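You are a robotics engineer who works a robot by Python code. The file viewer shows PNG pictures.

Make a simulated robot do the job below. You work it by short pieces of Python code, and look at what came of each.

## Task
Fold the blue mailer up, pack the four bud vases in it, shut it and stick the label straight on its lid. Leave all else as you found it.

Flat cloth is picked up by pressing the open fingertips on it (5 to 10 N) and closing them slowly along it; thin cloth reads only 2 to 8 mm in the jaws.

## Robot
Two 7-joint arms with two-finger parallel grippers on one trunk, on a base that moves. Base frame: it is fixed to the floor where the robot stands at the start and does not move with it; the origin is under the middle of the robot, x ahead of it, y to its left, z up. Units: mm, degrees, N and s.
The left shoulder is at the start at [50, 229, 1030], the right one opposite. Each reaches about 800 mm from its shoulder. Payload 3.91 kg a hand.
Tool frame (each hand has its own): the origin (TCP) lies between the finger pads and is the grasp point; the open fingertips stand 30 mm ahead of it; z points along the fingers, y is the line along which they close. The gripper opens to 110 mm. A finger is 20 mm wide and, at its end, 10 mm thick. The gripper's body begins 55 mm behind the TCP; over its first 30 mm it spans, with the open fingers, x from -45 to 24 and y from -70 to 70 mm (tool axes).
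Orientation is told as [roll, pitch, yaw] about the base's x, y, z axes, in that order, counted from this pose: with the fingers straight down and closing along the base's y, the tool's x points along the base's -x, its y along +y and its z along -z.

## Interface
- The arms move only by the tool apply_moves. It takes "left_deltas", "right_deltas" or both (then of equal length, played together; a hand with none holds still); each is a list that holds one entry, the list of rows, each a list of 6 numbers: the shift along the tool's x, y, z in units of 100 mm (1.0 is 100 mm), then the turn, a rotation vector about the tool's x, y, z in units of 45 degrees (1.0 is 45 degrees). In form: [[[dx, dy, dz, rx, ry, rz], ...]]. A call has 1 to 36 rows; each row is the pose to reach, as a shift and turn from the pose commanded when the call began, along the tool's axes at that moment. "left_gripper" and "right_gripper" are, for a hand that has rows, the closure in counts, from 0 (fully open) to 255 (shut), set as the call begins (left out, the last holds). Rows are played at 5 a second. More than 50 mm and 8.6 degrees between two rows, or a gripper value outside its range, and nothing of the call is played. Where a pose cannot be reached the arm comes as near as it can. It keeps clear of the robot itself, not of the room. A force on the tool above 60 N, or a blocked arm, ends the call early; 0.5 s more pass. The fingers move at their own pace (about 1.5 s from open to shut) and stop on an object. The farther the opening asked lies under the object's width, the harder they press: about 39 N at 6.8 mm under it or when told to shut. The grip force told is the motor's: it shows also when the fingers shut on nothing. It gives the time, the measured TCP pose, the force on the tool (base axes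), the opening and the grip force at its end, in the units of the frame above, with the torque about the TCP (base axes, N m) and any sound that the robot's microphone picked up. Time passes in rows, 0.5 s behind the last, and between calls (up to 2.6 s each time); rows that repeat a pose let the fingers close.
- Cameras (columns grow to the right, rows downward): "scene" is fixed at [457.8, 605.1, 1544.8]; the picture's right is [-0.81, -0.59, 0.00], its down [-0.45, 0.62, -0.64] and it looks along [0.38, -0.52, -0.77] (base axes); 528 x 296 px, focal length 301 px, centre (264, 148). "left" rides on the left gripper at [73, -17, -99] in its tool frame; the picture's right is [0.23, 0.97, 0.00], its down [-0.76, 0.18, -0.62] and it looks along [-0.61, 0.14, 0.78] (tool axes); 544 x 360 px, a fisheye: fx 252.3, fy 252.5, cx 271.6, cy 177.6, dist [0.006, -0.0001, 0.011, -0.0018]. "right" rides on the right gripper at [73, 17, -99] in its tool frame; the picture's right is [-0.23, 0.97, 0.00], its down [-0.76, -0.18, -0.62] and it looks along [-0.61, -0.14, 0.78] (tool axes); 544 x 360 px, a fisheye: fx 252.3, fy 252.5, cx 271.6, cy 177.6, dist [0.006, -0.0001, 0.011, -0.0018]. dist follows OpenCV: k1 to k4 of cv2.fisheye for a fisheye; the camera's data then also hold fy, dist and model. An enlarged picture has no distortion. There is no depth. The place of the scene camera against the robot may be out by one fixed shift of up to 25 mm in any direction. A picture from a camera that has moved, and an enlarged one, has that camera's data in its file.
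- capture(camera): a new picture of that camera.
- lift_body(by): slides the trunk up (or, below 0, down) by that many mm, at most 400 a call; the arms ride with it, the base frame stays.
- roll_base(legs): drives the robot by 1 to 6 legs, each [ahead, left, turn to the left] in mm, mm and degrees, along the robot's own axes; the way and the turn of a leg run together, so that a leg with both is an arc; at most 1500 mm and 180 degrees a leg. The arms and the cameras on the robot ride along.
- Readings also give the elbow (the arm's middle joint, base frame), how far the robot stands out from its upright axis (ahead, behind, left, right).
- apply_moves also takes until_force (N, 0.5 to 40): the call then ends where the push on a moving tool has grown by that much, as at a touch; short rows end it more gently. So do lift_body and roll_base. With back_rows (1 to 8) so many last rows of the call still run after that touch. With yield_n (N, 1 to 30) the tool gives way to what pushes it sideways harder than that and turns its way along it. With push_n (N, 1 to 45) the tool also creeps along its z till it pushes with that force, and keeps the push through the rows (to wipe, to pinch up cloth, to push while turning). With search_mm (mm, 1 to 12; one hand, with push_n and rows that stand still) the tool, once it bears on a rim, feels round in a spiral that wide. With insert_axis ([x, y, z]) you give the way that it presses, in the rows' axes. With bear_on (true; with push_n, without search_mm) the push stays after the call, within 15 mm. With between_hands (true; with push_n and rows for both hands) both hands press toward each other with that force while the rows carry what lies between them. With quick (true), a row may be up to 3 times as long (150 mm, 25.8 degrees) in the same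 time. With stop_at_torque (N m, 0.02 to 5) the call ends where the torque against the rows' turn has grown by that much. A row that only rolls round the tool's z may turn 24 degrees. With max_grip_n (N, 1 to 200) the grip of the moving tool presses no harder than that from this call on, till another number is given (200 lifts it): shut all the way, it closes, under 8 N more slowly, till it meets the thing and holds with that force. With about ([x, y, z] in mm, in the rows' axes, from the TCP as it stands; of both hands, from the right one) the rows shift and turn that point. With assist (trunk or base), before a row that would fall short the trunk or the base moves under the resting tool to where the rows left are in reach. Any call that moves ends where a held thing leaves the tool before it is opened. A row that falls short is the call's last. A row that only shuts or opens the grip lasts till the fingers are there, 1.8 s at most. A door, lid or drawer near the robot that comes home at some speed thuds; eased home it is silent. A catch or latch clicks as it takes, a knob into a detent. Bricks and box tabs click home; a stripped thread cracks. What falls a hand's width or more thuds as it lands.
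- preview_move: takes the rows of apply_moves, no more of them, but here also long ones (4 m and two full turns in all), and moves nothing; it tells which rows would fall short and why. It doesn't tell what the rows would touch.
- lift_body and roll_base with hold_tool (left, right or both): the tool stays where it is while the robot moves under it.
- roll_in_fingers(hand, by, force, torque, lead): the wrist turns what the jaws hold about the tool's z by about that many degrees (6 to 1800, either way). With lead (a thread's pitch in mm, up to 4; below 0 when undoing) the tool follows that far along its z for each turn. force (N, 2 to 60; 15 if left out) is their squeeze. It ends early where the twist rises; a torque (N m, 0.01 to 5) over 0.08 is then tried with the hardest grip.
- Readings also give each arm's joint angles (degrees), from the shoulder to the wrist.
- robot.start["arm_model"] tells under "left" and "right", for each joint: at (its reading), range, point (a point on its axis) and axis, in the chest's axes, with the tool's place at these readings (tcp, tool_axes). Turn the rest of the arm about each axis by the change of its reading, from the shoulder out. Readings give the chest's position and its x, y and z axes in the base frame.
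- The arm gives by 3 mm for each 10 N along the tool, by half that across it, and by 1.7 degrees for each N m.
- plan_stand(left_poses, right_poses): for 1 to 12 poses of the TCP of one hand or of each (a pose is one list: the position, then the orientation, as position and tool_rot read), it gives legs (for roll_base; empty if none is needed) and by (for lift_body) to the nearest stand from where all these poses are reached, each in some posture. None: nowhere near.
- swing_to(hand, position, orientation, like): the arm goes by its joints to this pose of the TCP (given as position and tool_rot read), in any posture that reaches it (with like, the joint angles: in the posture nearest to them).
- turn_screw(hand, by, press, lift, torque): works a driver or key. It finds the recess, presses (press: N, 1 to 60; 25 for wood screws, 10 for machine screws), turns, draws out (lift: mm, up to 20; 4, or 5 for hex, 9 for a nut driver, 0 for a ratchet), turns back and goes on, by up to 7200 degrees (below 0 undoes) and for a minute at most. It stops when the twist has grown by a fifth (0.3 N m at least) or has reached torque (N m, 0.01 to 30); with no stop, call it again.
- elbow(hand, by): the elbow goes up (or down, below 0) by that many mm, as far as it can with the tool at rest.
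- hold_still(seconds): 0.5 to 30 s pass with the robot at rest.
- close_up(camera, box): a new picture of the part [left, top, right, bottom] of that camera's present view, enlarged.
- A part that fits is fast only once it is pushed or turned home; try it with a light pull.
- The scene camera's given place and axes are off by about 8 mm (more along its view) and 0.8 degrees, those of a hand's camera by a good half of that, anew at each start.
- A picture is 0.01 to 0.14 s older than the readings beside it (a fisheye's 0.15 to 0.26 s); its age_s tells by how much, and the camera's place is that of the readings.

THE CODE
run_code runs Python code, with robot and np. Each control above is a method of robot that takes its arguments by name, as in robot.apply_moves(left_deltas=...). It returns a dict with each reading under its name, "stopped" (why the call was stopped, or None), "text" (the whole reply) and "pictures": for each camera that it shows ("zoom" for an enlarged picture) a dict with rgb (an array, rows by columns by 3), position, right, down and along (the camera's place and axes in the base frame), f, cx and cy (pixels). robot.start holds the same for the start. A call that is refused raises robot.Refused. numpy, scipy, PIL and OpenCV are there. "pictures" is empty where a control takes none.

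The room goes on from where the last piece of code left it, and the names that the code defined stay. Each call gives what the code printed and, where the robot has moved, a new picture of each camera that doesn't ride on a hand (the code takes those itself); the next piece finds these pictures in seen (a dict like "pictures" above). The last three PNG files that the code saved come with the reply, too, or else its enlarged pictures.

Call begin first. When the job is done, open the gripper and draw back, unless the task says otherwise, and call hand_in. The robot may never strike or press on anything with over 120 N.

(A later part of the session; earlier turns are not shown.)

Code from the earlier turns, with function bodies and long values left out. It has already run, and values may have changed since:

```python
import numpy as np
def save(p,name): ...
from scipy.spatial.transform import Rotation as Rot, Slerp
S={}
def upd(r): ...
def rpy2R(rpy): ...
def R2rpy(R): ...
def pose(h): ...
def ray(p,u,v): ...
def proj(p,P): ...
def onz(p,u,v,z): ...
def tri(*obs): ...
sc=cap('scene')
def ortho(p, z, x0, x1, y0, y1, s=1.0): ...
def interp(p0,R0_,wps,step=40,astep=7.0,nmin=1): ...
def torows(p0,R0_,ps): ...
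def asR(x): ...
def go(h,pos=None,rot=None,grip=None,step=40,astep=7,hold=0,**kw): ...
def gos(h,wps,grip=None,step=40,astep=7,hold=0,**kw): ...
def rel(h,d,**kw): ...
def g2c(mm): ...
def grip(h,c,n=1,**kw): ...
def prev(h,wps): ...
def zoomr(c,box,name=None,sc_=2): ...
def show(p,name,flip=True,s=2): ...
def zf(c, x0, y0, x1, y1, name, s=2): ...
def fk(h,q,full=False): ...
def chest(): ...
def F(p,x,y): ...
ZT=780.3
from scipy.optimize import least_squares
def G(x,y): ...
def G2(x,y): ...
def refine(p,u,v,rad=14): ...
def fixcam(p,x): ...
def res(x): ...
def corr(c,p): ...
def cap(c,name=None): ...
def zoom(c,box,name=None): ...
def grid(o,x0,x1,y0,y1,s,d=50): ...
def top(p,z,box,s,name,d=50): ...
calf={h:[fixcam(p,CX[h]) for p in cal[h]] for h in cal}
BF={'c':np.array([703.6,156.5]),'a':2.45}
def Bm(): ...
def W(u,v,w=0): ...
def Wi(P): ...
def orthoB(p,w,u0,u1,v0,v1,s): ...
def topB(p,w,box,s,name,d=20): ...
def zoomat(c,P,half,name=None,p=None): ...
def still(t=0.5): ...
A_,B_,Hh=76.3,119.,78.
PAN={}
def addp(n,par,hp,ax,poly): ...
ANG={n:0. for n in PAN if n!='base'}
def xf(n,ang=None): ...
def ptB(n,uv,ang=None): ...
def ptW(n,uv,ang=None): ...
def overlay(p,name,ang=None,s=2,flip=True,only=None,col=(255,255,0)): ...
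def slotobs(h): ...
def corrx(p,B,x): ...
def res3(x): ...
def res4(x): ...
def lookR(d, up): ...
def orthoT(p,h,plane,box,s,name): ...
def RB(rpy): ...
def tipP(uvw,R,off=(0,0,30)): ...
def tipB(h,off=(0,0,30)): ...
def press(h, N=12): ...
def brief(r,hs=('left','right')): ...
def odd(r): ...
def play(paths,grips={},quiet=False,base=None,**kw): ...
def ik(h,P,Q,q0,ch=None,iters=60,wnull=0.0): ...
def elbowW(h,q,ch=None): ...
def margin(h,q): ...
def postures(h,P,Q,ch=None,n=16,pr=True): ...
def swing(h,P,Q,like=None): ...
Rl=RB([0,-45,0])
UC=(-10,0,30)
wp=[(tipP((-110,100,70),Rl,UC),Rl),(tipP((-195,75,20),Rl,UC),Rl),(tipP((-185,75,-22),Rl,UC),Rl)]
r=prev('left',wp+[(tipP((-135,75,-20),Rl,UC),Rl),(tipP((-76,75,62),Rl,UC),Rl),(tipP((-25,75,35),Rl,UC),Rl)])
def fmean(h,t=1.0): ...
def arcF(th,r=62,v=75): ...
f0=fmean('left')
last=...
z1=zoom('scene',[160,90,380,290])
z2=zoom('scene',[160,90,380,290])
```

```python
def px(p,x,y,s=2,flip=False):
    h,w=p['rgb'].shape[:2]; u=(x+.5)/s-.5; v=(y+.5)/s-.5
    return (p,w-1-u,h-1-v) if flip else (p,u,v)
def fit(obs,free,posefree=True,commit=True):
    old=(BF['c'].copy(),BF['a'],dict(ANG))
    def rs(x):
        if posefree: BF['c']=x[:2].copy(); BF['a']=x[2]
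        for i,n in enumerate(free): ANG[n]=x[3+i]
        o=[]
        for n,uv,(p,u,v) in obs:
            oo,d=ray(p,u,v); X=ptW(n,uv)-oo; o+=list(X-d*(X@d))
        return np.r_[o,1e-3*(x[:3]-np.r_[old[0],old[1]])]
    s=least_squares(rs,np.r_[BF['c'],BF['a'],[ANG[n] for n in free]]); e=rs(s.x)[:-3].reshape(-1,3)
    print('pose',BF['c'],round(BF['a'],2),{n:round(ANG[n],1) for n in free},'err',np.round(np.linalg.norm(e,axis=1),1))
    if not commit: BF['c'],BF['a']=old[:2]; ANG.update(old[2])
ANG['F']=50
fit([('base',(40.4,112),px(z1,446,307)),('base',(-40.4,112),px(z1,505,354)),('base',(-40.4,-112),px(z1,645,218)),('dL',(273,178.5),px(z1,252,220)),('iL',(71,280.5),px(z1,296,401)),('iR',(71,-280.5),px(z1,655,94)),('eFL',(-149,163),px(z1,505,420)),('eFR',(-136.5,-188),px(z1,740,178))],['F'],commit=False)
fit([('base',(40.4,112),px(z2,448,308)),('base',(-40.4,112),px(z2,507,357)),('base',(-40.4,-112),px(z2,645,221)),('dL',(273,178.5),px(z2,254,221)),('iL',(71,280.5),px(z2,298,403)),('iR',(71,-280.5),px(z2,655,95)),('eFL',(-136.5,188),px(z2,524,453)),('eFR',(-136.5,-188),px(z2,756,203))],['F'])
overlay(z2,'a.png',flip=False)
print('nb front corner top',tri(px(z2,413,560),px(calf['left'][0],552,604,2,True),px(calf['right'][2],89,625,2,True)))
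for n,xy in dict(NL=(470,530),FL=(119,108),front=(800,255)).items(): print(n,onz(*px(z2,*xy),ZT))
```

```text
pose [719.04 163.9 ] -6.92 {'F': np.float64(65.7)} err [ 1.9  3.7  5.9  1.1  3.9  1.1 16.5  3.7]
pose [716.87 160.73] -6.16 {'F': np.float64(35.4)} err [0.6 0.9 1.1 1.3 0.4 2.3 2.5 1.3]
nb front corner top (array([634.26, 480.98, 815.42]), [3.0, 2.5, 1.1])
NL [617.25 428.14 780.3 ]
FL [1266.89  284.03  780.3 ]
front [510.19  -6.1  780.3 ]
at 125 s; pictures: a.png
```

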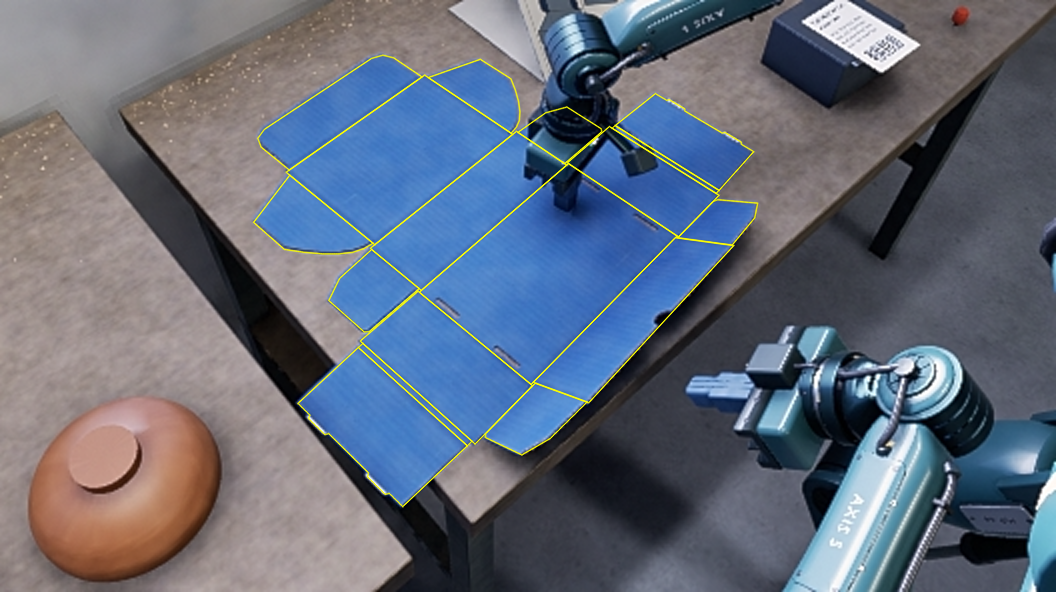

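```python
def press(h,N=12,down=25):
    r=rel(h,[0,0,-down],step=3,until_force=3,quiet=True)
    r=play({h:[pose(h)]*5},push_n=N,bear_on=True,quiet=True); print(h,'press',tipB(h),S[h+'_force'],S[h+'_ft_torque']); return r
def goB(h,uvw,R,off=(0,0,30),**kw):
    kw.setdefault('quiet',True); return go(h,tipP(uvw,R,off),R,**kw)
def drag(h,c,a,N=10,step=8,astep=1.5):
    P,Q=pose(h); da=a-BF['a']; Rz=Rot.from_euler('z',da,degrees=True).as_matrix()
    P2=np.r_[c,ZT]+Rz@(P-np.r_[BF['c'],ZT])
    r=play({h:interp(P,Q,[(P2,Rz@Q)],step,astep)},push_n=N,quiet=True); BF['c']=np.array(c,float);BF['a']=a; return r
def sview(name='a.png',box=[160,80,380,280],ov=True):
    z=zoom('scene',box)
    if ov: overlay(z,name,flip=False)
    else: show(z,name,flip=False)
    return z
rel('right',[0,0,25],quiet=True)
Rr=RB([0,0,0]); goB('right',(20,0,25),Rr,grip=0,hold=6); goB('right',(20,0,10),Rr)
press('right',12)
drag('right',(690,140),2.0,12); brief({},('right',))
rel('right',[0,0,60],quiet=True); still()
z=sview(); overlay(cap('right'),'b.png')
```

```text
right press [25.21  0.64  2.5 ] [-2.9, -2.6, 12.5] [0.06, 0.01, 0.0]
t=None
  right: tipB=[27.5  1.5  2. ] rot=[0.0, -0.6, 1.7] F=[4.2, 2.9, 11.9] open=109.6 g=0.1 q=[79, 3, -110, 60, -90, 66, -124]
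at 134 s; pictures: scene, a.png, b.png
```

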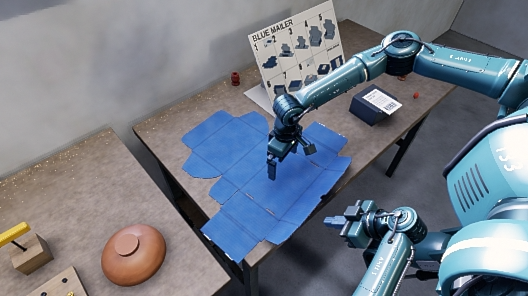

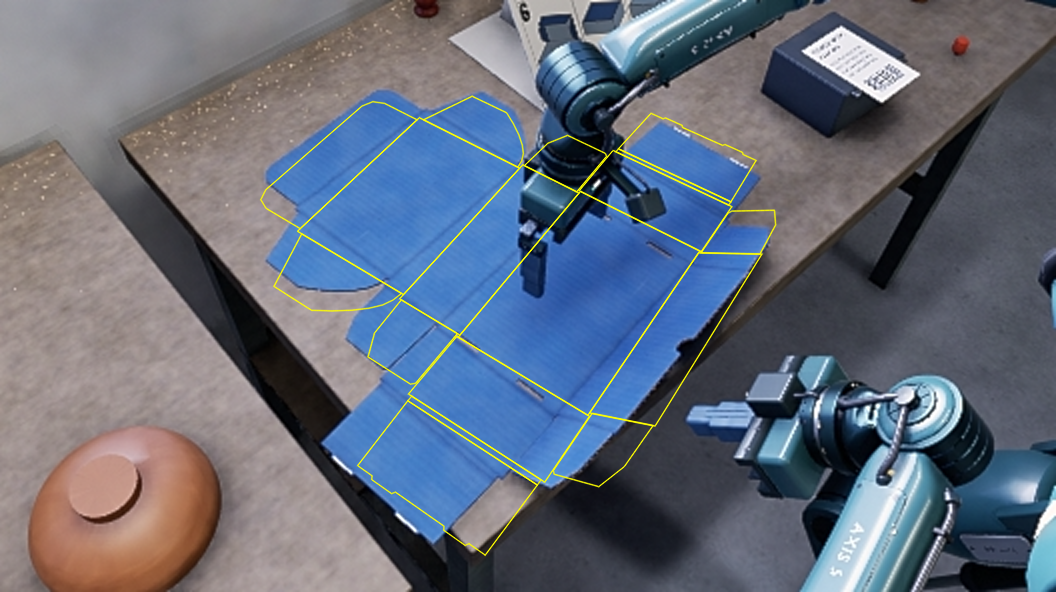

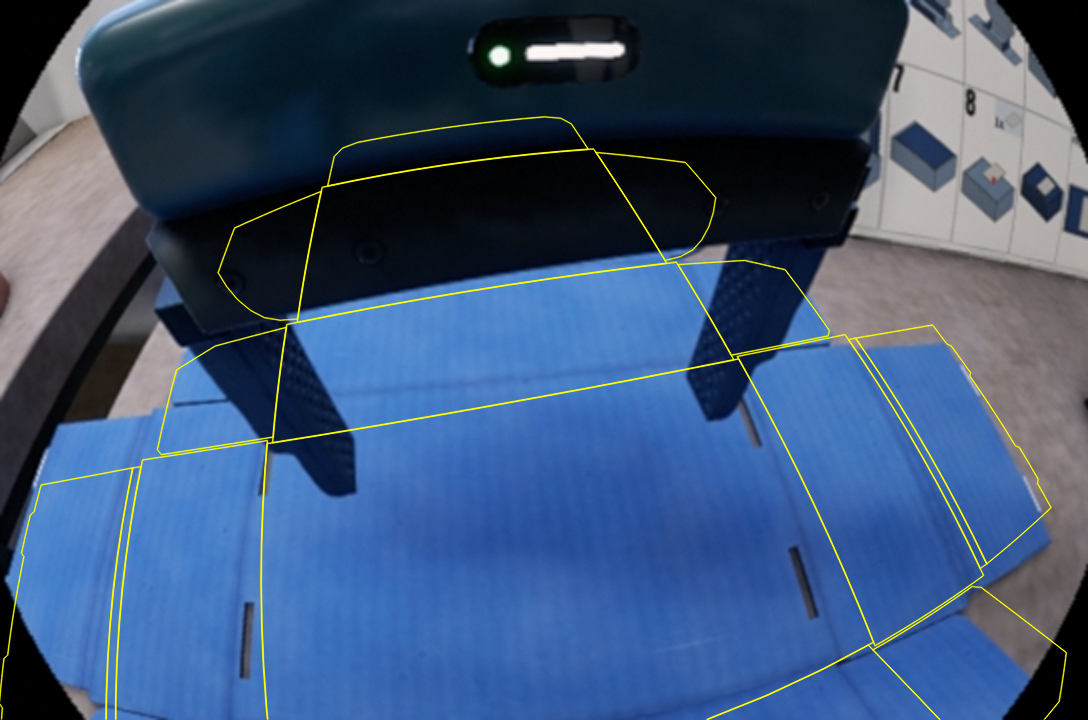

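```python
from scipy.ndimage import map_coordinates, gaussian_filter
def edgepts(ds=8):
    out=[]
    for n,pn in PAN.items():
        if n=='base': continue
        P=pn['poly'][:,:2]; c=P.mean(0)
        for i in range(len(P)):
            a,b=P[i],P[(i+1)%len(P)]; L=np.linalg.norm(b-a)
            if L<8: continue
            t=(b-a)/L; nn=np.array([t[1],-t[0]]); nn*=np.sign(nn@((a+b)/2-c))
            for s in np.arange(ds/2,L,ds): out.append((n,a+t*s,t,nn))
    return out
EP=edgepts()
def allW(ids):
    X={n:xf(n) for n in PAN}; B=Bm(); o=np.r_[BF['c'],ZT]
    P=np.array([X[EP[i][0]][0]@np.r_[EP[i][1],0]+X[EP[i][0]][1] for i in ids])@B.T+o
    T=np.array([X[EP[i][0]][0]@np.r_[EP[i][2],0] for i in ids])@B.T
    N=np.array([X[EP[i][0]][0]@np.r_[EP[i][3],0] for i in ids])@B.T
    return P,T,N
def blue(p):
    im=p['rgb'].astype(float); b=(im[...,2]-im[...,1])/(im.sum(-1)+30)
    return gaussian_filter(np.clip((b-0.04)/0.09,0,1)*np.clip((im[...,2]-45)/25,0,1),0.6)
def autofit(ps,free=(),posefree=True,rads=(14,8,4,2.5),only=None,pr=True):
    if isinstance(ps,dict): ps=[ps]
    bs=[blue(p) for p in ps]; ids=[i for i in range(len(EP)) if not only or EP[i][0] in only]
    for rad in rads:
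        P,T,N=allW(ids); M=[]
        for p,b in zip(ps,bs):
            uv=proj(p,P); t=proj(p,P+T)-uv; sc_=np.linalg.norm(proj(p,P+np.cross(T,(P-p['position'])/np.linalg.norm(P-p['position'],axis=1)[:,None]))-uv,axis=1)
            t/=np.linalg.norm(t,axis=1)[:,None]+1e-9; n=np.c_[t[:,1],-t[:,0]]; n*=np.sign(((proj(p,P+N)-uv)*n).sum(1))[:,None]
            s=np.linspace(-1,1,41)[None,:]*(rad*sc_)[:,None]
            def smp(o): 
                X=uv[:,None,:]+(s+o)[...,None]*n[:,None,:]; return map_coordinates(b,[X[...,1],X[...,0]],order=1,cval=np.nan)
            g=np.nan_to_num(smp(-1.5)-smp(1.5)); g=g*(1-0.3*np.abs(np.linspace(-1,1,41))); j=g.argmax(1); gm=g.max(1)
            ok=(gm>0.4)&(j>0)&(j<40)&(((P-p['position'])@p['along'])>10)
            M.append((p,ok,uv+s[np.arange(len(j)),j][:,None]*n,n,sc_))
        x0=np.r_[BF['c'],BF['a'],[ANG[n] for n in free]]
        def rs(x):
            if posefree: BF['c']=x[:2].copy(); BF['a']=x[2]
            for i,n in enumerate(free): ANG[n]=x[3+i]
            P=allW(ids)[0]
            return np.concatenate([(((proj(p,P)-tg)*n).sum(1)/sc_)[ok] for p,ok,tg,n,sc_ in M]+[0.03*(x-x0)])
        so=least_squares(rs,x0,loss='cauchy',f_scale=max(0.8,rad/4),diff_step=1e-4,max_nfev=15); e=rs(so.x)
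    if pr:
        cnt={n:int(sum(ok[[k for k,i in enumerate(ids) if EP[i][0]==n]].sum() for _,ok,_,_,_ in M)) for n in free}
        print('fit',BF['c'],round(BF['a'],2),{n:(round(float(ANG[n]),1),cnt[n]) for n in free},'n',len(e),'med',round(np.median(np.abs(e)),2))
BF['a']=-4; BF['c']=np.array([697.,143.])
autofit(z,['F'],rads=(25,14,8,4,2.5)); overlay(z,'a.png',flip=False)
print(S['right_position'],S['chest position'])
```

```text
fit [703.3 152.3] -4.02 {'F': (33.8, 28)} n 261 med 0.04
[714.6, 142.0, 867.8] [200.3, 153.3, 1186.2]
at 134 s; pictures: a.png
```

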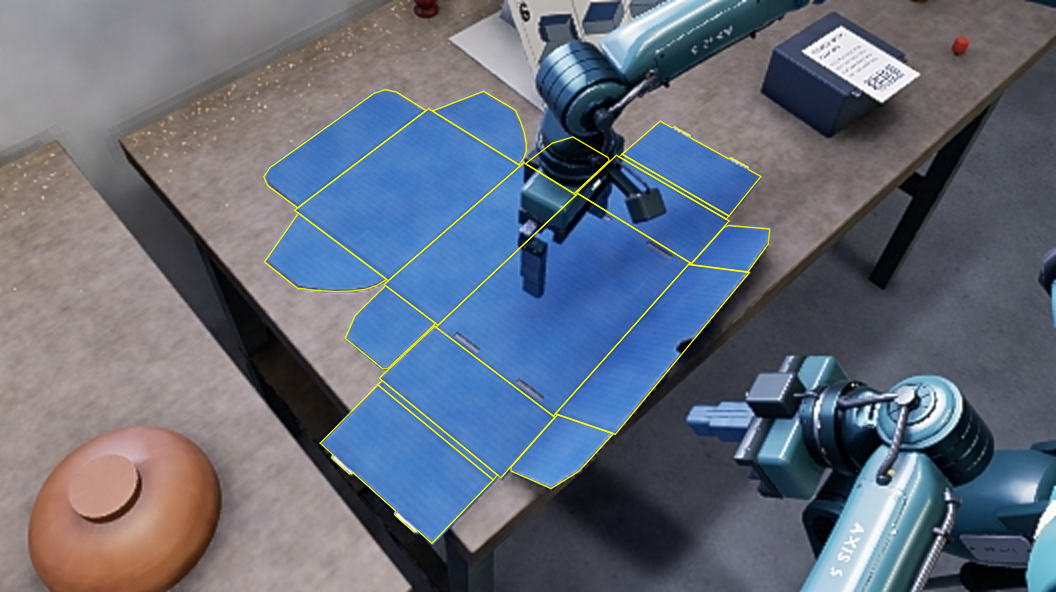

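```python
goB('left',(-120,120,110),RB([0,-20,0]))
go('left',[520,360,960],[0,25,0]); still()
pl=cap('left','a.png'); sc2=cap('scene'); zk=zoom('scene',[300,150,528,296],'b.png')
```

```text
t=137.5
  left: tipB=[-209.3  191.5  155.4] rot=[-0.3, 25.2, 0.1] F=[0.3, -0.2, 0.0] open=0.0 g=28.6 q=[59, 50, -63, 117, 97, -111, 68]
at 138 s; pictures: scene, a.png, b.png
```

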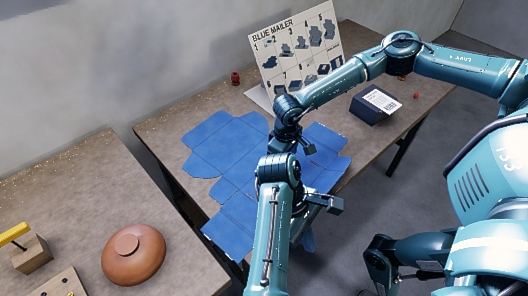

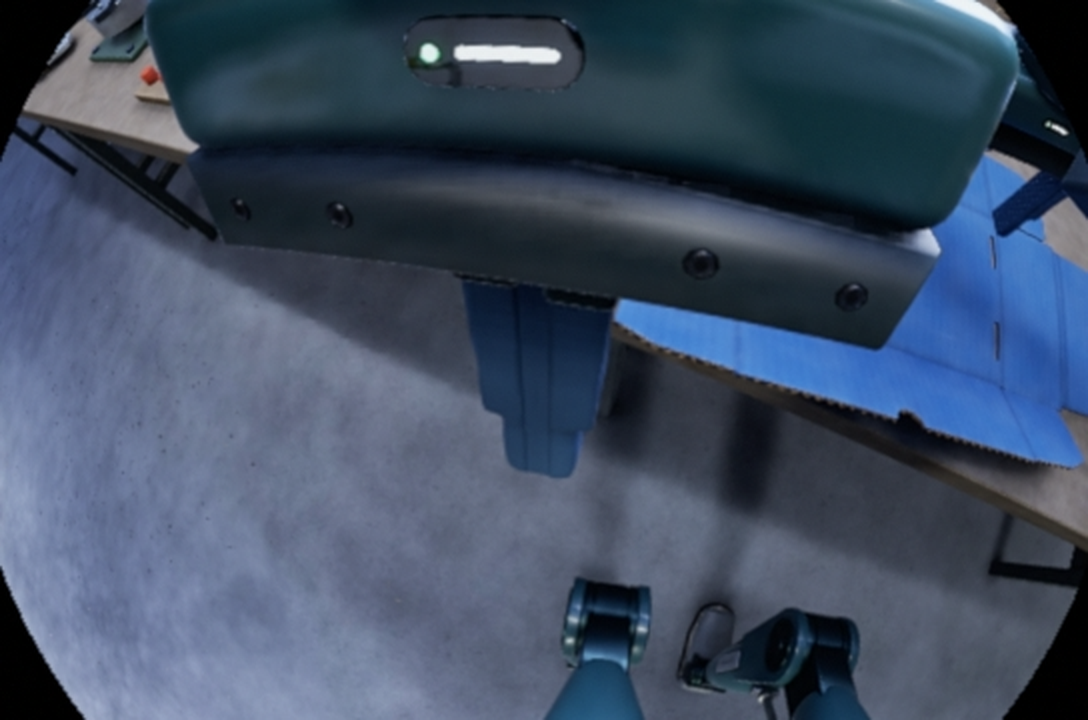

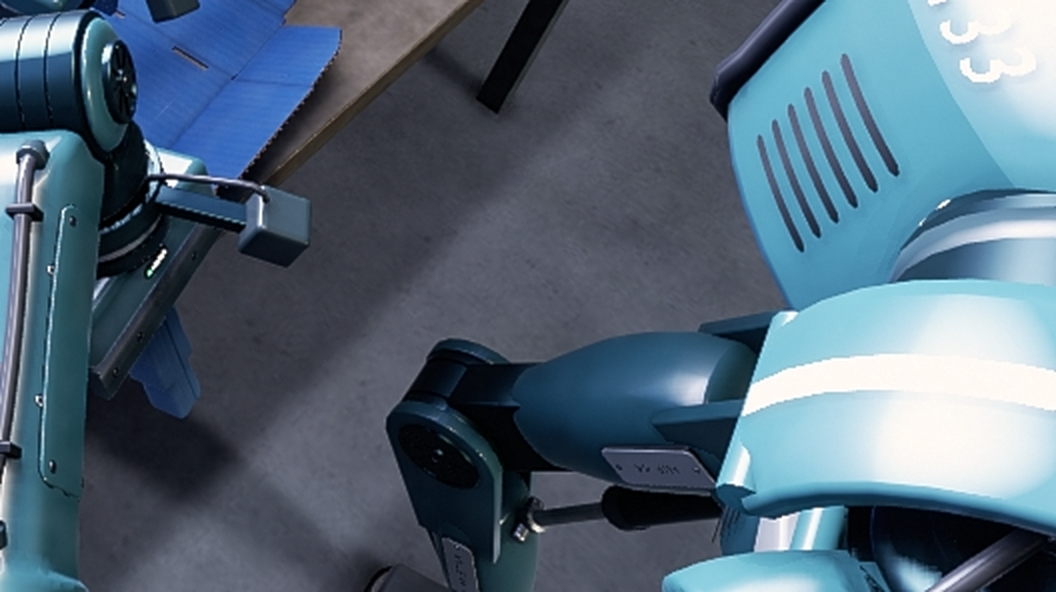

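```python
print('right knee hub',tri(px(zk,437,452),px(pl,779,650,2,True)))
print('right toe',onz(*px(pl,715,605,2,True),20),'leg FL foot',onz(*px(pl,608,415,2,True),0),'leg FR foot',onz(*px(zk,492,108),0))
print('left knee front',onz(*px(pl,610,583,2,True),420))
```

```text
right knee hub (array([344.4 ,  79.54, 509.48]), [3.1, 3.1])
right toe [293.75  26.08  20.  ] leg FL foot [652.61 338.67   0.  ] leg FR foot [ 440.34 -738.7     0.  ]
left knee front [376.72 289.23 420.  ]
at 138 s; pictures: none, as the robot has not moved
```

```python
def drive(x,y,hd,**kw):
    x0,y0,h0=S['robot x, y, heading']; a=np.radians(h0); d=np.array([x-x0,y-y0])
    dh=hd-h0
    legs=[]
    loc=[float(np.cos(a)*d[0]+np.sin(a)*d[1]),float(-np.sin(a)*d[0]+np.cos(a)*d[1])]
    if np.hypot(*loc)>2: legs.append([loc[0],loc[1],0])
    if abs(dh)>0.5: legs.append([0,0,float(dh)])
    r=upd(robot.roll_base(legs=legs,**kw)); print('base',S['robot x, y, heading'],S['chest position'],r['stopped'],S['stands out'])
    if odd(r): brief(r)
    return r
rel('right',[-30,0,50],quiet=True)
drive(310,230,-14)
al=np.radians(25)
RL1=Bm()@lookR((0,-np.cos(al),-np.sin(al)),(0,0,1))
RL0=Bm()@lookR((0.4,-np.cos(al),-np.sin(al)),(0,0,1))
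print(S['left_joint angles'])
for t,R in [((235,135,14),RL0),((235,128,14),RL1),((180,128,110),RL1),((86,128,150),RL1),((-20,128,118),RL1)]:
    print(t); postures('left',tipP(t,R),R)
```

```text
base [308.0, 229.5, -14.4] [306.6, 229.2, 1187.5] None [534.0, 295.0, 525.0, 332.0]
[58.8, 50.4, -62.6, 116.8, 97.4, -111.5, 67.6]
(235, 135, 14)
left [53, 41, -84, 55, -11, 36, -111] margin 53 elbow [ 649.  573. 1039.]
left [32, 30, -30, 55, -70, 50, -88] margin 53 elbow [600. 540. 962.]
left [28, 20, -8, 55, 89, -60, 95] margin 43 elbow [586. 501. 938.]
left [72, 37, -128, 55, -139, -40, 43] margin 19 elbow [ 688.  547. 1097.]
left [36, -4, 44, 55, 40, -84, 83] margin 19 elbow [596. 381. 944.]
left [73, -7, 129, 55, 143, 86, -135] margin 16 elbow [ 689.  346. 1083.]
(235, 128, 14)
(180, 128, 110)
left [45, 42, -48, 65, -57, 67, -86] margin 48 elbow [ 633.  585. 1027.]
left [37, 33, -24, 65, 104, -77, 99] margin 38 elbow [618. 553. 985.]
left [87, -9, 129, 65, 118, 103, -142] margin 12 elbow [ 702.  333. 1159.]
left [85, -10, 126, 65, -59, -105, 39] margin 10 elbow [ 699.  327. 1152.]
left [92, 39, -141, 65, -156, -56, 54] margin 6 elbow [ 698.  558. 1180.]
(86, 128, 150)
left [50, 64, -68, 97, -42, 47, -83] margin 47 elbow [ 596.  670. 1093.]
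left [27, 54, -35, 97, -62, 59, -72] margin 47 elbow [ 570.  652. 1026.]
left [21, 47, -22, 97, 108, -67, 112] margin 47 elbow [557. 629. 990.]
left [104, -12, 141, 97, 103, 102, -162] margin 6 elbow [ 689.  312. 1245.]
left [104, -12, 142, 97, -78, -101, 18] margin 5 elbow [ 690.  316. 1248.]
(-20, 128, 118)
left [35, 74, -68, 116, -41, 33, -91] margin 28 elbow [ 547.  707. 1108.]
left [-1, 58, -20, 116, -68, 51, -72] margin 28 elbow [ 489.  687. 1017.]
left [-3, 55, -16, 116, 109, -54, 110] margin 28 elbow [ 482.  680. 1005.]
left [-64, 135, 7, 116, -123, -41, 9] margin 2 elbow [ 666.  599. 1265.]
at 141 s; pictures: scene
```

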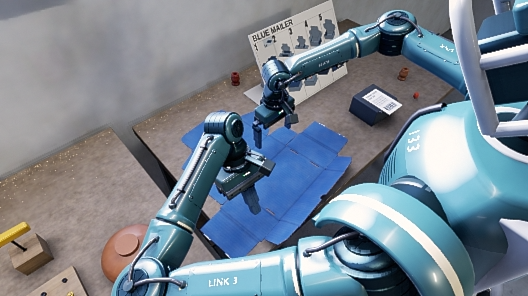

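```python
print('pot knob',tri(px(z2,104,455),px(calf['left'][0],502,298,2,True)))
print('pot rim right',onz(*px(z2,200,430),850),onz(*px(z2,220,470),850))
print('card TL',tri(px(corr('scene',sc),249,35,1),px(calf['right'][4],1019,134,2,True)))
print('card BL',onz(*px(calf['right'][4],838,458,2,True),ZT),'foot back',onz(*px(calf['right'][4],836,317,2,True),ZT))
goB('left',(60,260,160),RB([-20,0,0]))
Rr=RB([0,0,0]); goB('right',(-112,-15,70),Rr); still(); goB('right',(-112,-15,45),Rr); still(); print(tipB('right'))
r=rel('right',[0,0,-50],step=3,until_force=8); still()
print(tipB('right'),S['right_force'])
z=sview(ov=False); cap('left','b.png')
```

```text
pot knob (array([861.8 , 576.07, 879.09]), [1.5, 1.5])
pot rim right [832.22 514.25 850.  ] [793.01 527.67 850.  ]
card TL (array([1023.03,  -96.76, 1043.72]), [1.2, 1.2])
card BL [876.26 -64.4  780.3 ] foot back [1059.93 -100.75  780.3 ]
[-112.25  -16.76   45.5 ]
t=149.8 STOP=stopped in row 17 (right hand): the force on the tool changed by as much as was asked; the commanded pose now 
  right: tipB=[-114.4  -20.     1.7] rot=[0.1, 0.2, -3.9] F=[0.0, 0.0, 2.0] open=109.7 g=0.1 q=[82, 13, -119, 112, -111, 65, -84]
[-114.38  -20.01    1.7 ] [0.2, -0.2, 2.5]
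at 150 s; pictures: scene, a.png, b.png
```

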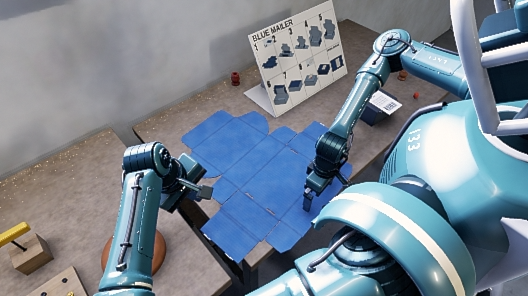

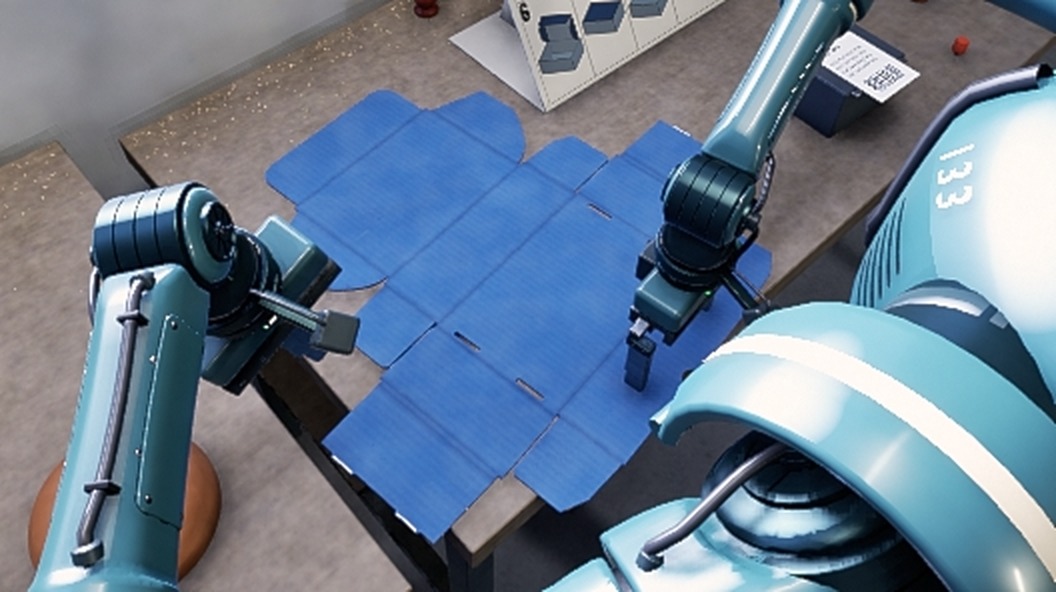

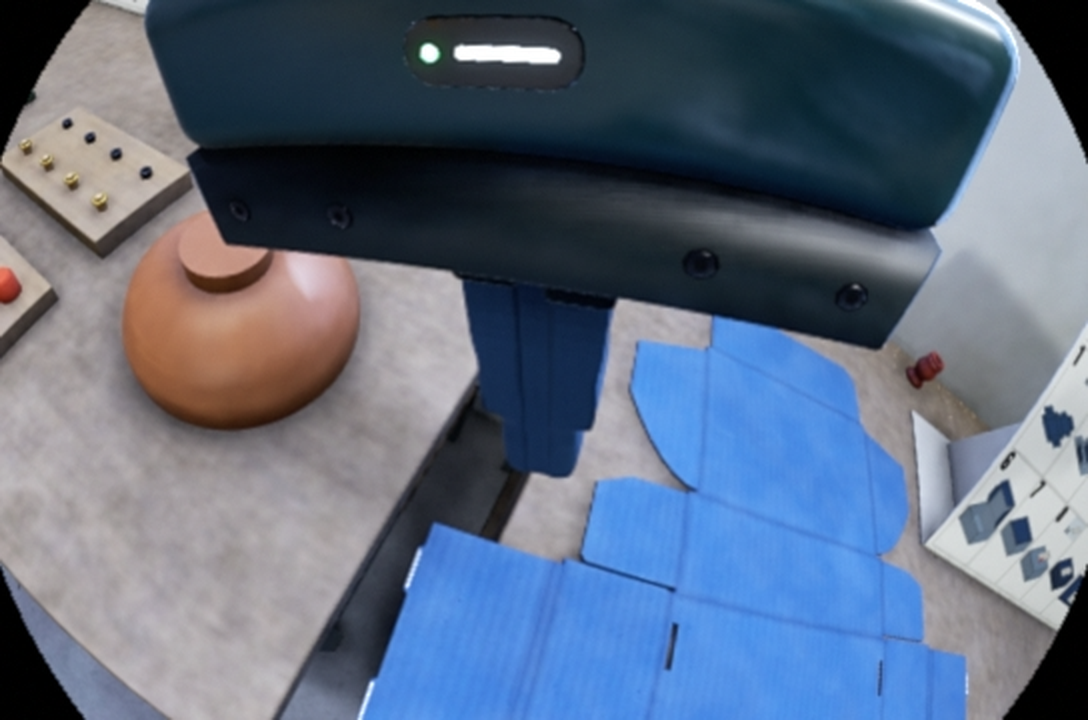

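```python
fs=[]
for i in range(4):
    rel('right',[0,0,6],quiet=True); print(tipB('right')[2],fmean('right'))
rel('right',[0,-30,70],quiet=True); still()
z=zoom('scene',[160,80,380,280]); pl=cap('left')
ANG['F']=20; autofit([z,pl],['F']); overlay(z,'a.png',flip=False); overlay(pl,'b.png')
```

```text
8.300091385133214 [-0.26 -0.09  0.57]
14.400091385133237 [ 0.19  0.36 -0.19]
20.000228462589234 [ 0.04  0.02 -0.19]
25.60009138513317 [ 0.19 -0.13 -0.05]
fit [702.89 150.72] -3.88 {'F': (3.0, 27)} n 392 med 0.06
at 158 s; pictures: scene, a.png, b.png
```

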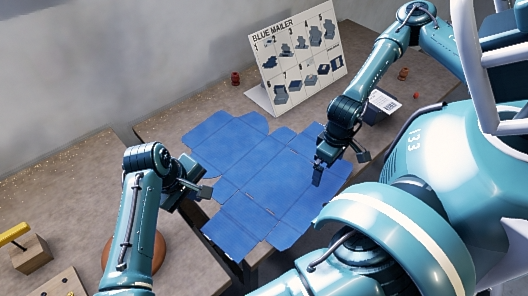

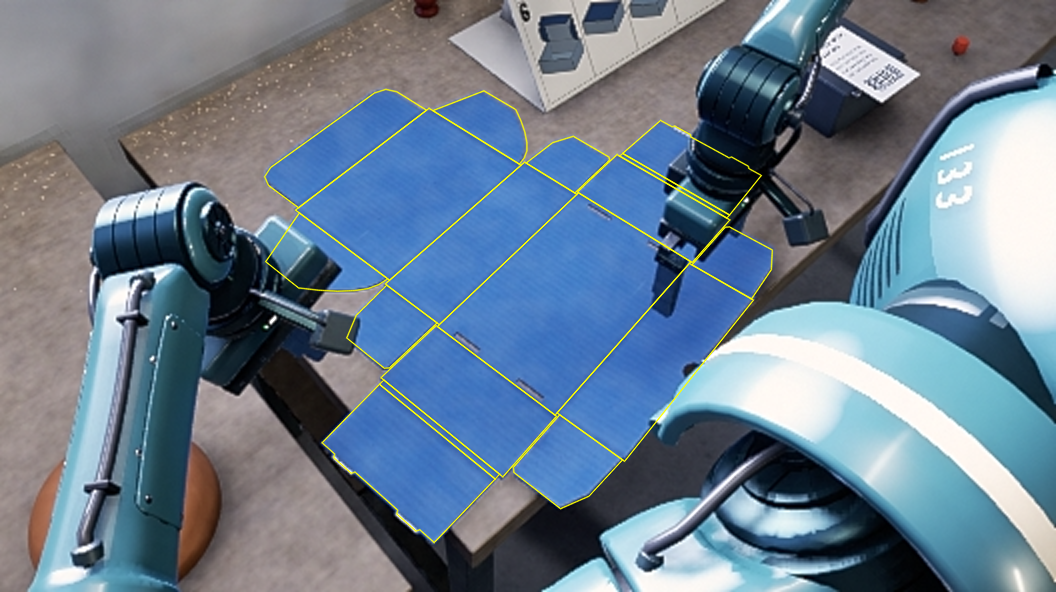

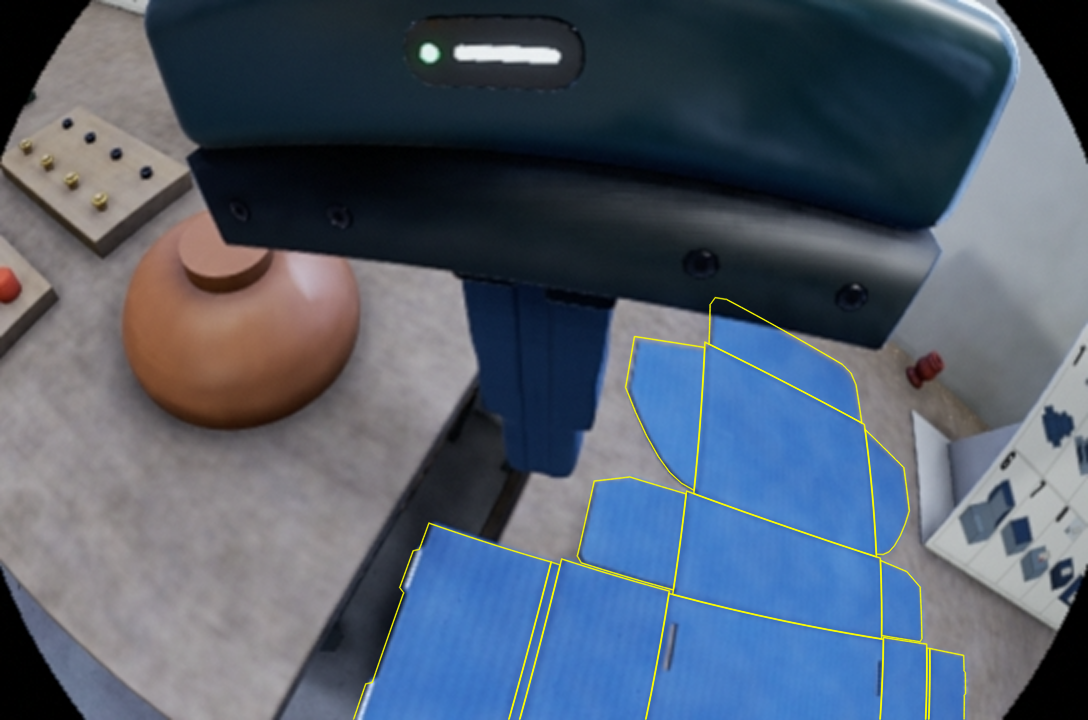

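```python
def goP(h,uvw,R,off=(0,0,30),**kw):
    goB(h,uvw,R,off,**kw); still()
    if np.linalg.norm(tipB(h,off)-np.array(uvw))>0.7:
        kw.pop('grip',None); kw.pop('hold',None); goB(h,uvw,R,off,hold=1,**kw)
r=upd(robot.lift_body(by=-60,hold_tool='both')); print(S['chest position'],r['stopped'])
drive(335,222,-14)
Rr=RB([0,0,0]); goB('right',(118,-40,60),Rr); goP('right',(118,-40,10),Rr); press('right',25)
Rl=RB([-3,0,0]); PA=(0,55,30)
goB('left',(200,186,90),Rl,PA,grip=0,hold=4); goP('left',(238,186,15),Rl,PA); brief({},('left','right')); print(S['left_elbow'])
still(); pl=cap('left'); overlay(pl,'a.png')
```

```text
[306.5, 230.5, 1131.6] None
base [334.2, 222.8, -14.3] [333.3, 223.7, 1130.7] None [459.0, 295.0, 586.0, 395.0]
right press [116.87 -39.72   2.3 ] [-5.6, -2.7, 24.7] [0.0, 0.25, 0.06]
t=None
  left: tipB=[239.9 130.5  19.9] rot=[-3.4, 0.1, -3.5] F=[0.9, -0.3, 0.4] open=109.3 g=0.1 q=[68, 25, -68, 60, 69, -88, 42]
  right: tipB=[116.9 -39.7   2.3] rot=[0.0, -0.3, -4.1] F=[-5.4, -3.6, 25.3] open=109.7 g=0.1 q=[86, 6, -108, 70, -88, 71, -126]
[723.9, 475.1, 1024.1]
at 172 s; pictures: scene, a.png
```

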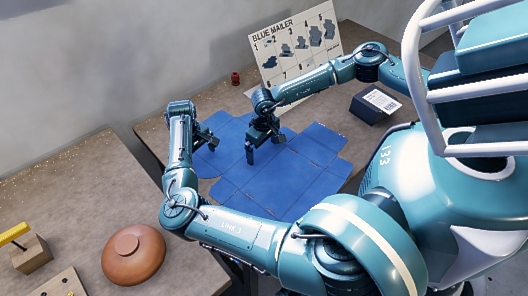

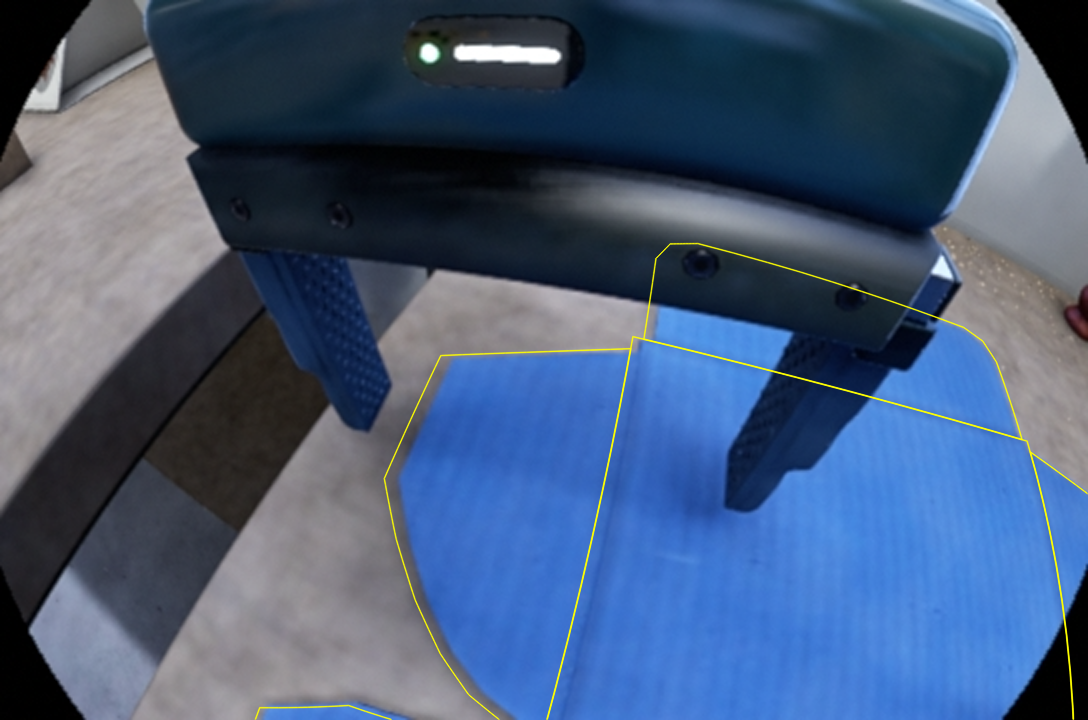

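```python
def relB(h,d,**kw): return rel(h,Bm()@np.asarray(d,float),**kw)
zs=zoom('scene',[160,80,380,280]); autofit([pl,zs],[],rads=(8,4,2.5))
goP('left',(240,184,6),Rl,PA)
relB('left',[0,0,-10],step=1,until_force=2,quiet=True); print(tipB('left',PA),fmean('left'))
r=relB('left',[0,-12,0],step=0.7,until_force=3); print(tipB('left',PA),fmean('left'))
p=cap('left'); z=zoomat('left',pose('left')[0]+pose('left')[1]@np.array(PA),30,'a.png',p)
```

```text
fit [703.24 151.37] -4.0 {} n 206 med 0.11
[239.5  184.36   1.84] [ 0.02 -0.11  0.01]
t=181.1 STOP=stopped in row 18 (left hand): the force on the tool changed by as much as was asked; the commanded pose now l
  left: tipB=[240.2 120.2   3.8] rot=[-2.6, -0.2, -4.0] F=[-0.7, 2.0, 0.2] open=109.8 g=0.4 q=[67, 22, -68, 57, 68, -86, 41]
  [right_still pressing with] 25
[240.19 175.14   1.34] [-0.61  1.57 -0.01]
at 182 s; pictures: scene, a.png
```

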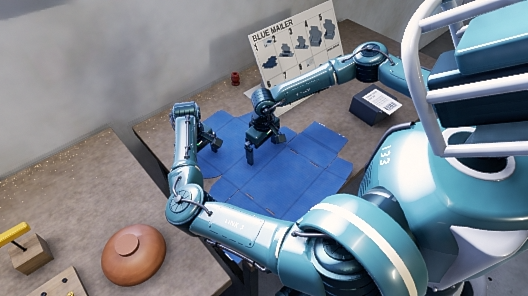

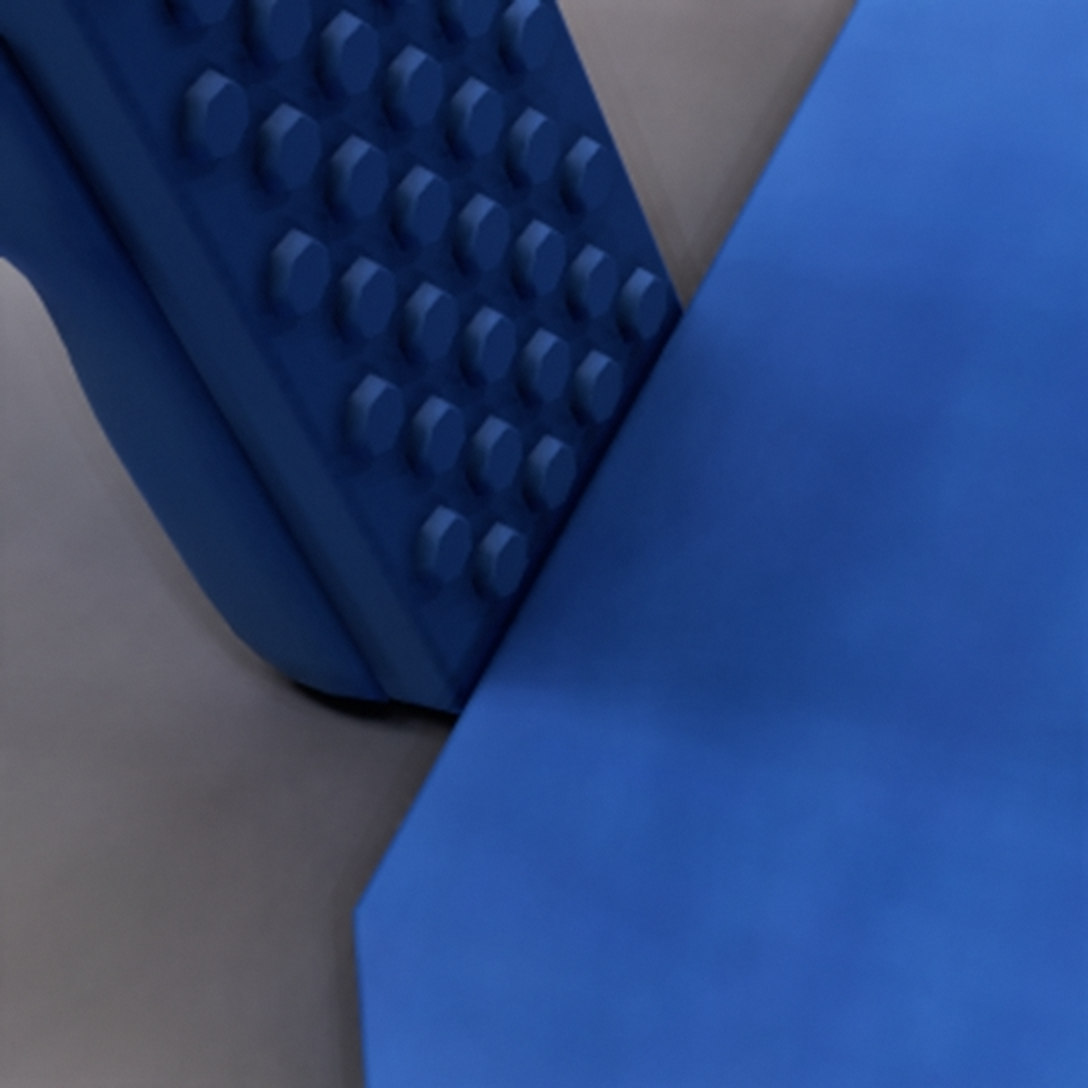

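```python
p0=tipB('left',PA); Rl=pose('left')[1]
relB('left',[0,-0.8,0],quiet=True); print(fmean('left'),tipB('left',PA))
p1=tipB('left',PA)
def arcD(ph): 
    return p1+np.array([0,-69*(1-np.cos(np.radians(ph)))-min(ph/10,1)*0.6,69*np.sin(np.radians(ph))])
gos('left',[(tipP(arcD(t),Rl,PA),Rl) for t in np.linspace(0,24,13)[1:]],quiet=True); print(fmean('left'),tipB('left',PA))
p=cap('left','b.png'); z=zoomat('left',pose('left')[0]+pose('left')[1]@np.array(PA),30,'a.png',p)
```

```text
[-0.52  2.55 -0.15] [240.21 174.95   1.54]
[-0.22 -0.08  0.1 ] [237.95 164.84  27.85]
at 187 s; pictures: scene, b.png, a.png
```

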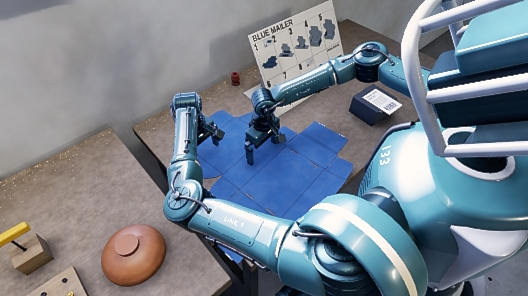

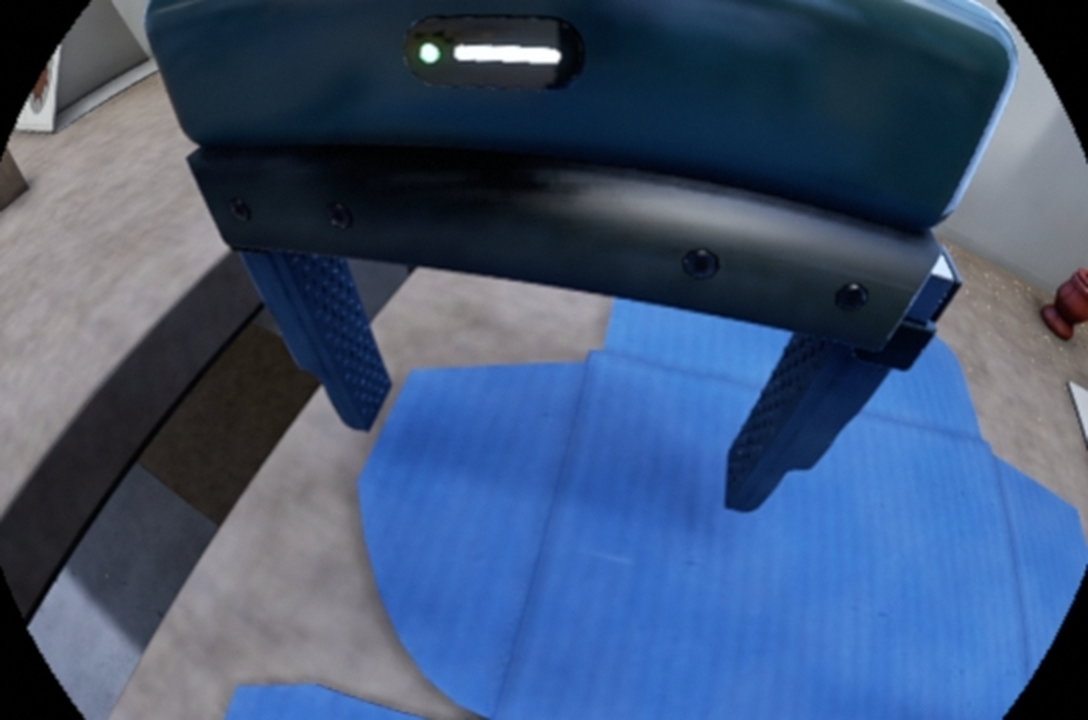

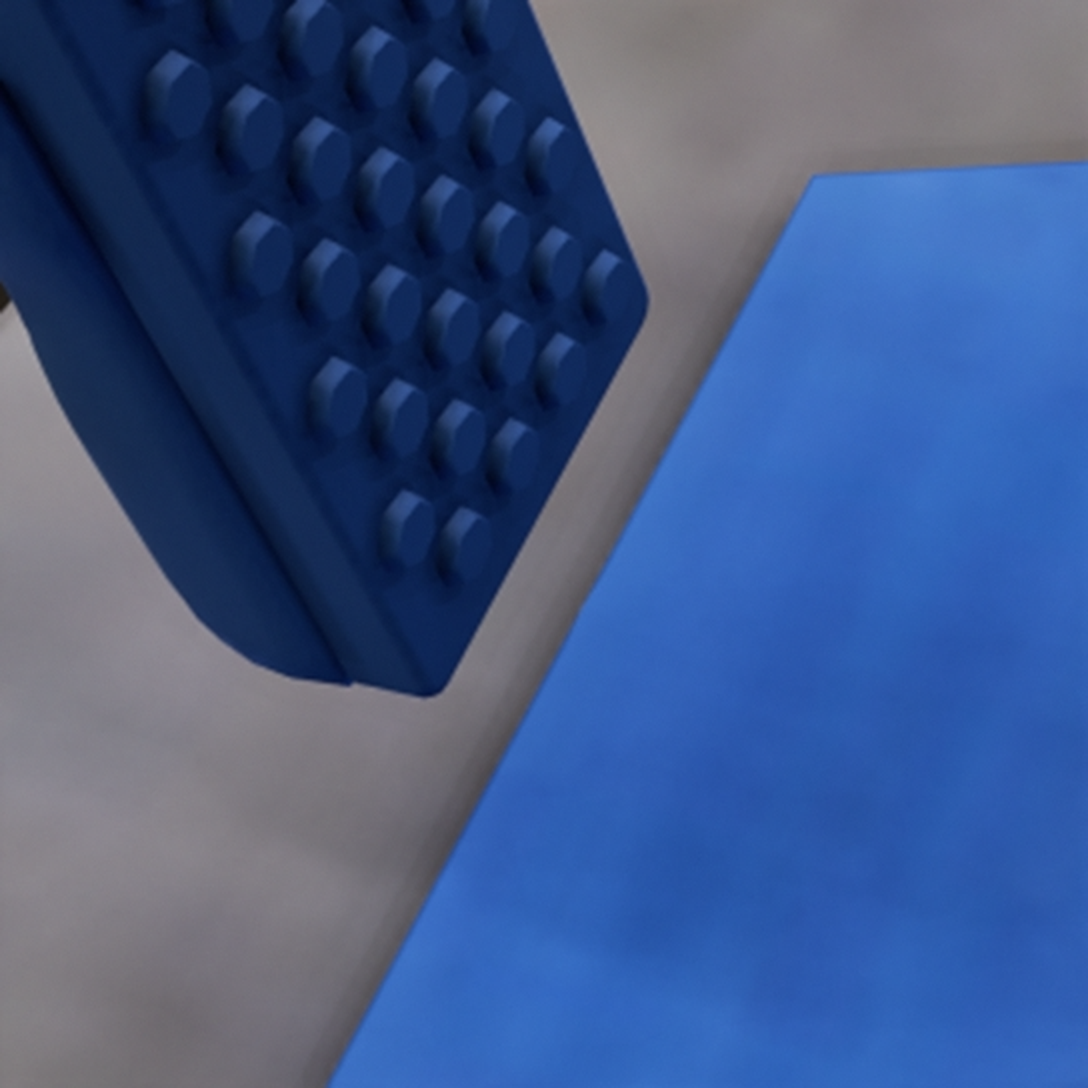

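```python
Rl=RB([-1.6,0,0])
goP('left',(240,180,6),Rl,PA)
relB('left',[0,0,-10],step=1,until_force=2,quiet=True); print(tipB('left',PA),fmean('left'))
play({'left':[pose('left')]*4},push_n=3,quiet=True); print(tipB('left',PA),S['left_force'],S['left_ft_torque'],S['left_tool_rot'])
for i in range(12):
    go('left',pose('left')[0]+Bm()@np.array([0,-1.0,0]),None,quiet=True); f=Bm().T@fmean('left',0.6); print(tipB('left',PA),f)
    if f[1]>5: break
```

```text
[242.4  179.27   0.27] [-0.79  0.13  1.19]
[242.46 179.27   0.27] [0.2, 2.1, 3.1] [0.03, 0.01, 0.0] [-1.4, -0.4, -4.0]
[242.46 179.27   0.27] [0.29 1.61 4.47]
[242.35 179.27   0.17] [-1.85  3.22  5.03]
[243.47 178.34  -0.23] [-0.4   2.55  3.53]
[243.37 175.42  -0.93] [-0.8   1.93  3.32]
[244.15 173.67  -0.43] [0.55 1.76 2.94]
[244.05 173.66  -0.43] [0.47 1.83 2.96]
[244.18 174.78   0.77] [0.29 4.18 3.47]
[244.24 174.64   0.76] [-1.82  9.07  5.65]
at 201 s; pictures: scene
```

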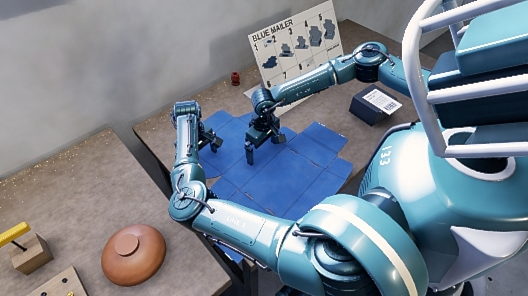

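```python
def arcd(ph): return np.array([0,-69*(1-np.cos(np.radians(ph))),69*np.sin(np.radians(ph))])
def relpath(h,ds,**kw):
    P,Q=pose(h); return play({h:[(P+Bm()@np.asarray(d,float),Q) for d in ds]},**kw)
relpath('left',[(0,0,1),(0,0,2)],quiet=True); print(tipB('left',PA),Bm().T@fmean('left',0.6))
last=0
for ph in (4,10,20):
    relpath('left',[arcd(t)-arcd(last) for t in np.linspace(last,ph,4)[1:]],quiet=True); last=ph
    print(ph,tipB('left',PA),Bm().T@fmean('left',0.6))
p=cap('left','b.png'); z=zoomat('left',pose('left')[0]+pose('left')[1]@np.array(PA),30,'a.png',p)
```

```text
[244.35 174.41   1.15] [-0.15  7.14  1.04]
4 [243.64 173.75   3.64] [ 1.74  5.92 -0.18]
10 [243.33 173.88  12.05] [ 1.5   4.35 -0.28]
20 [242.83 170.5   23.85] [1.48 5.11 0.02]
at 207 s; pictures: scene, b.png, a.png
```

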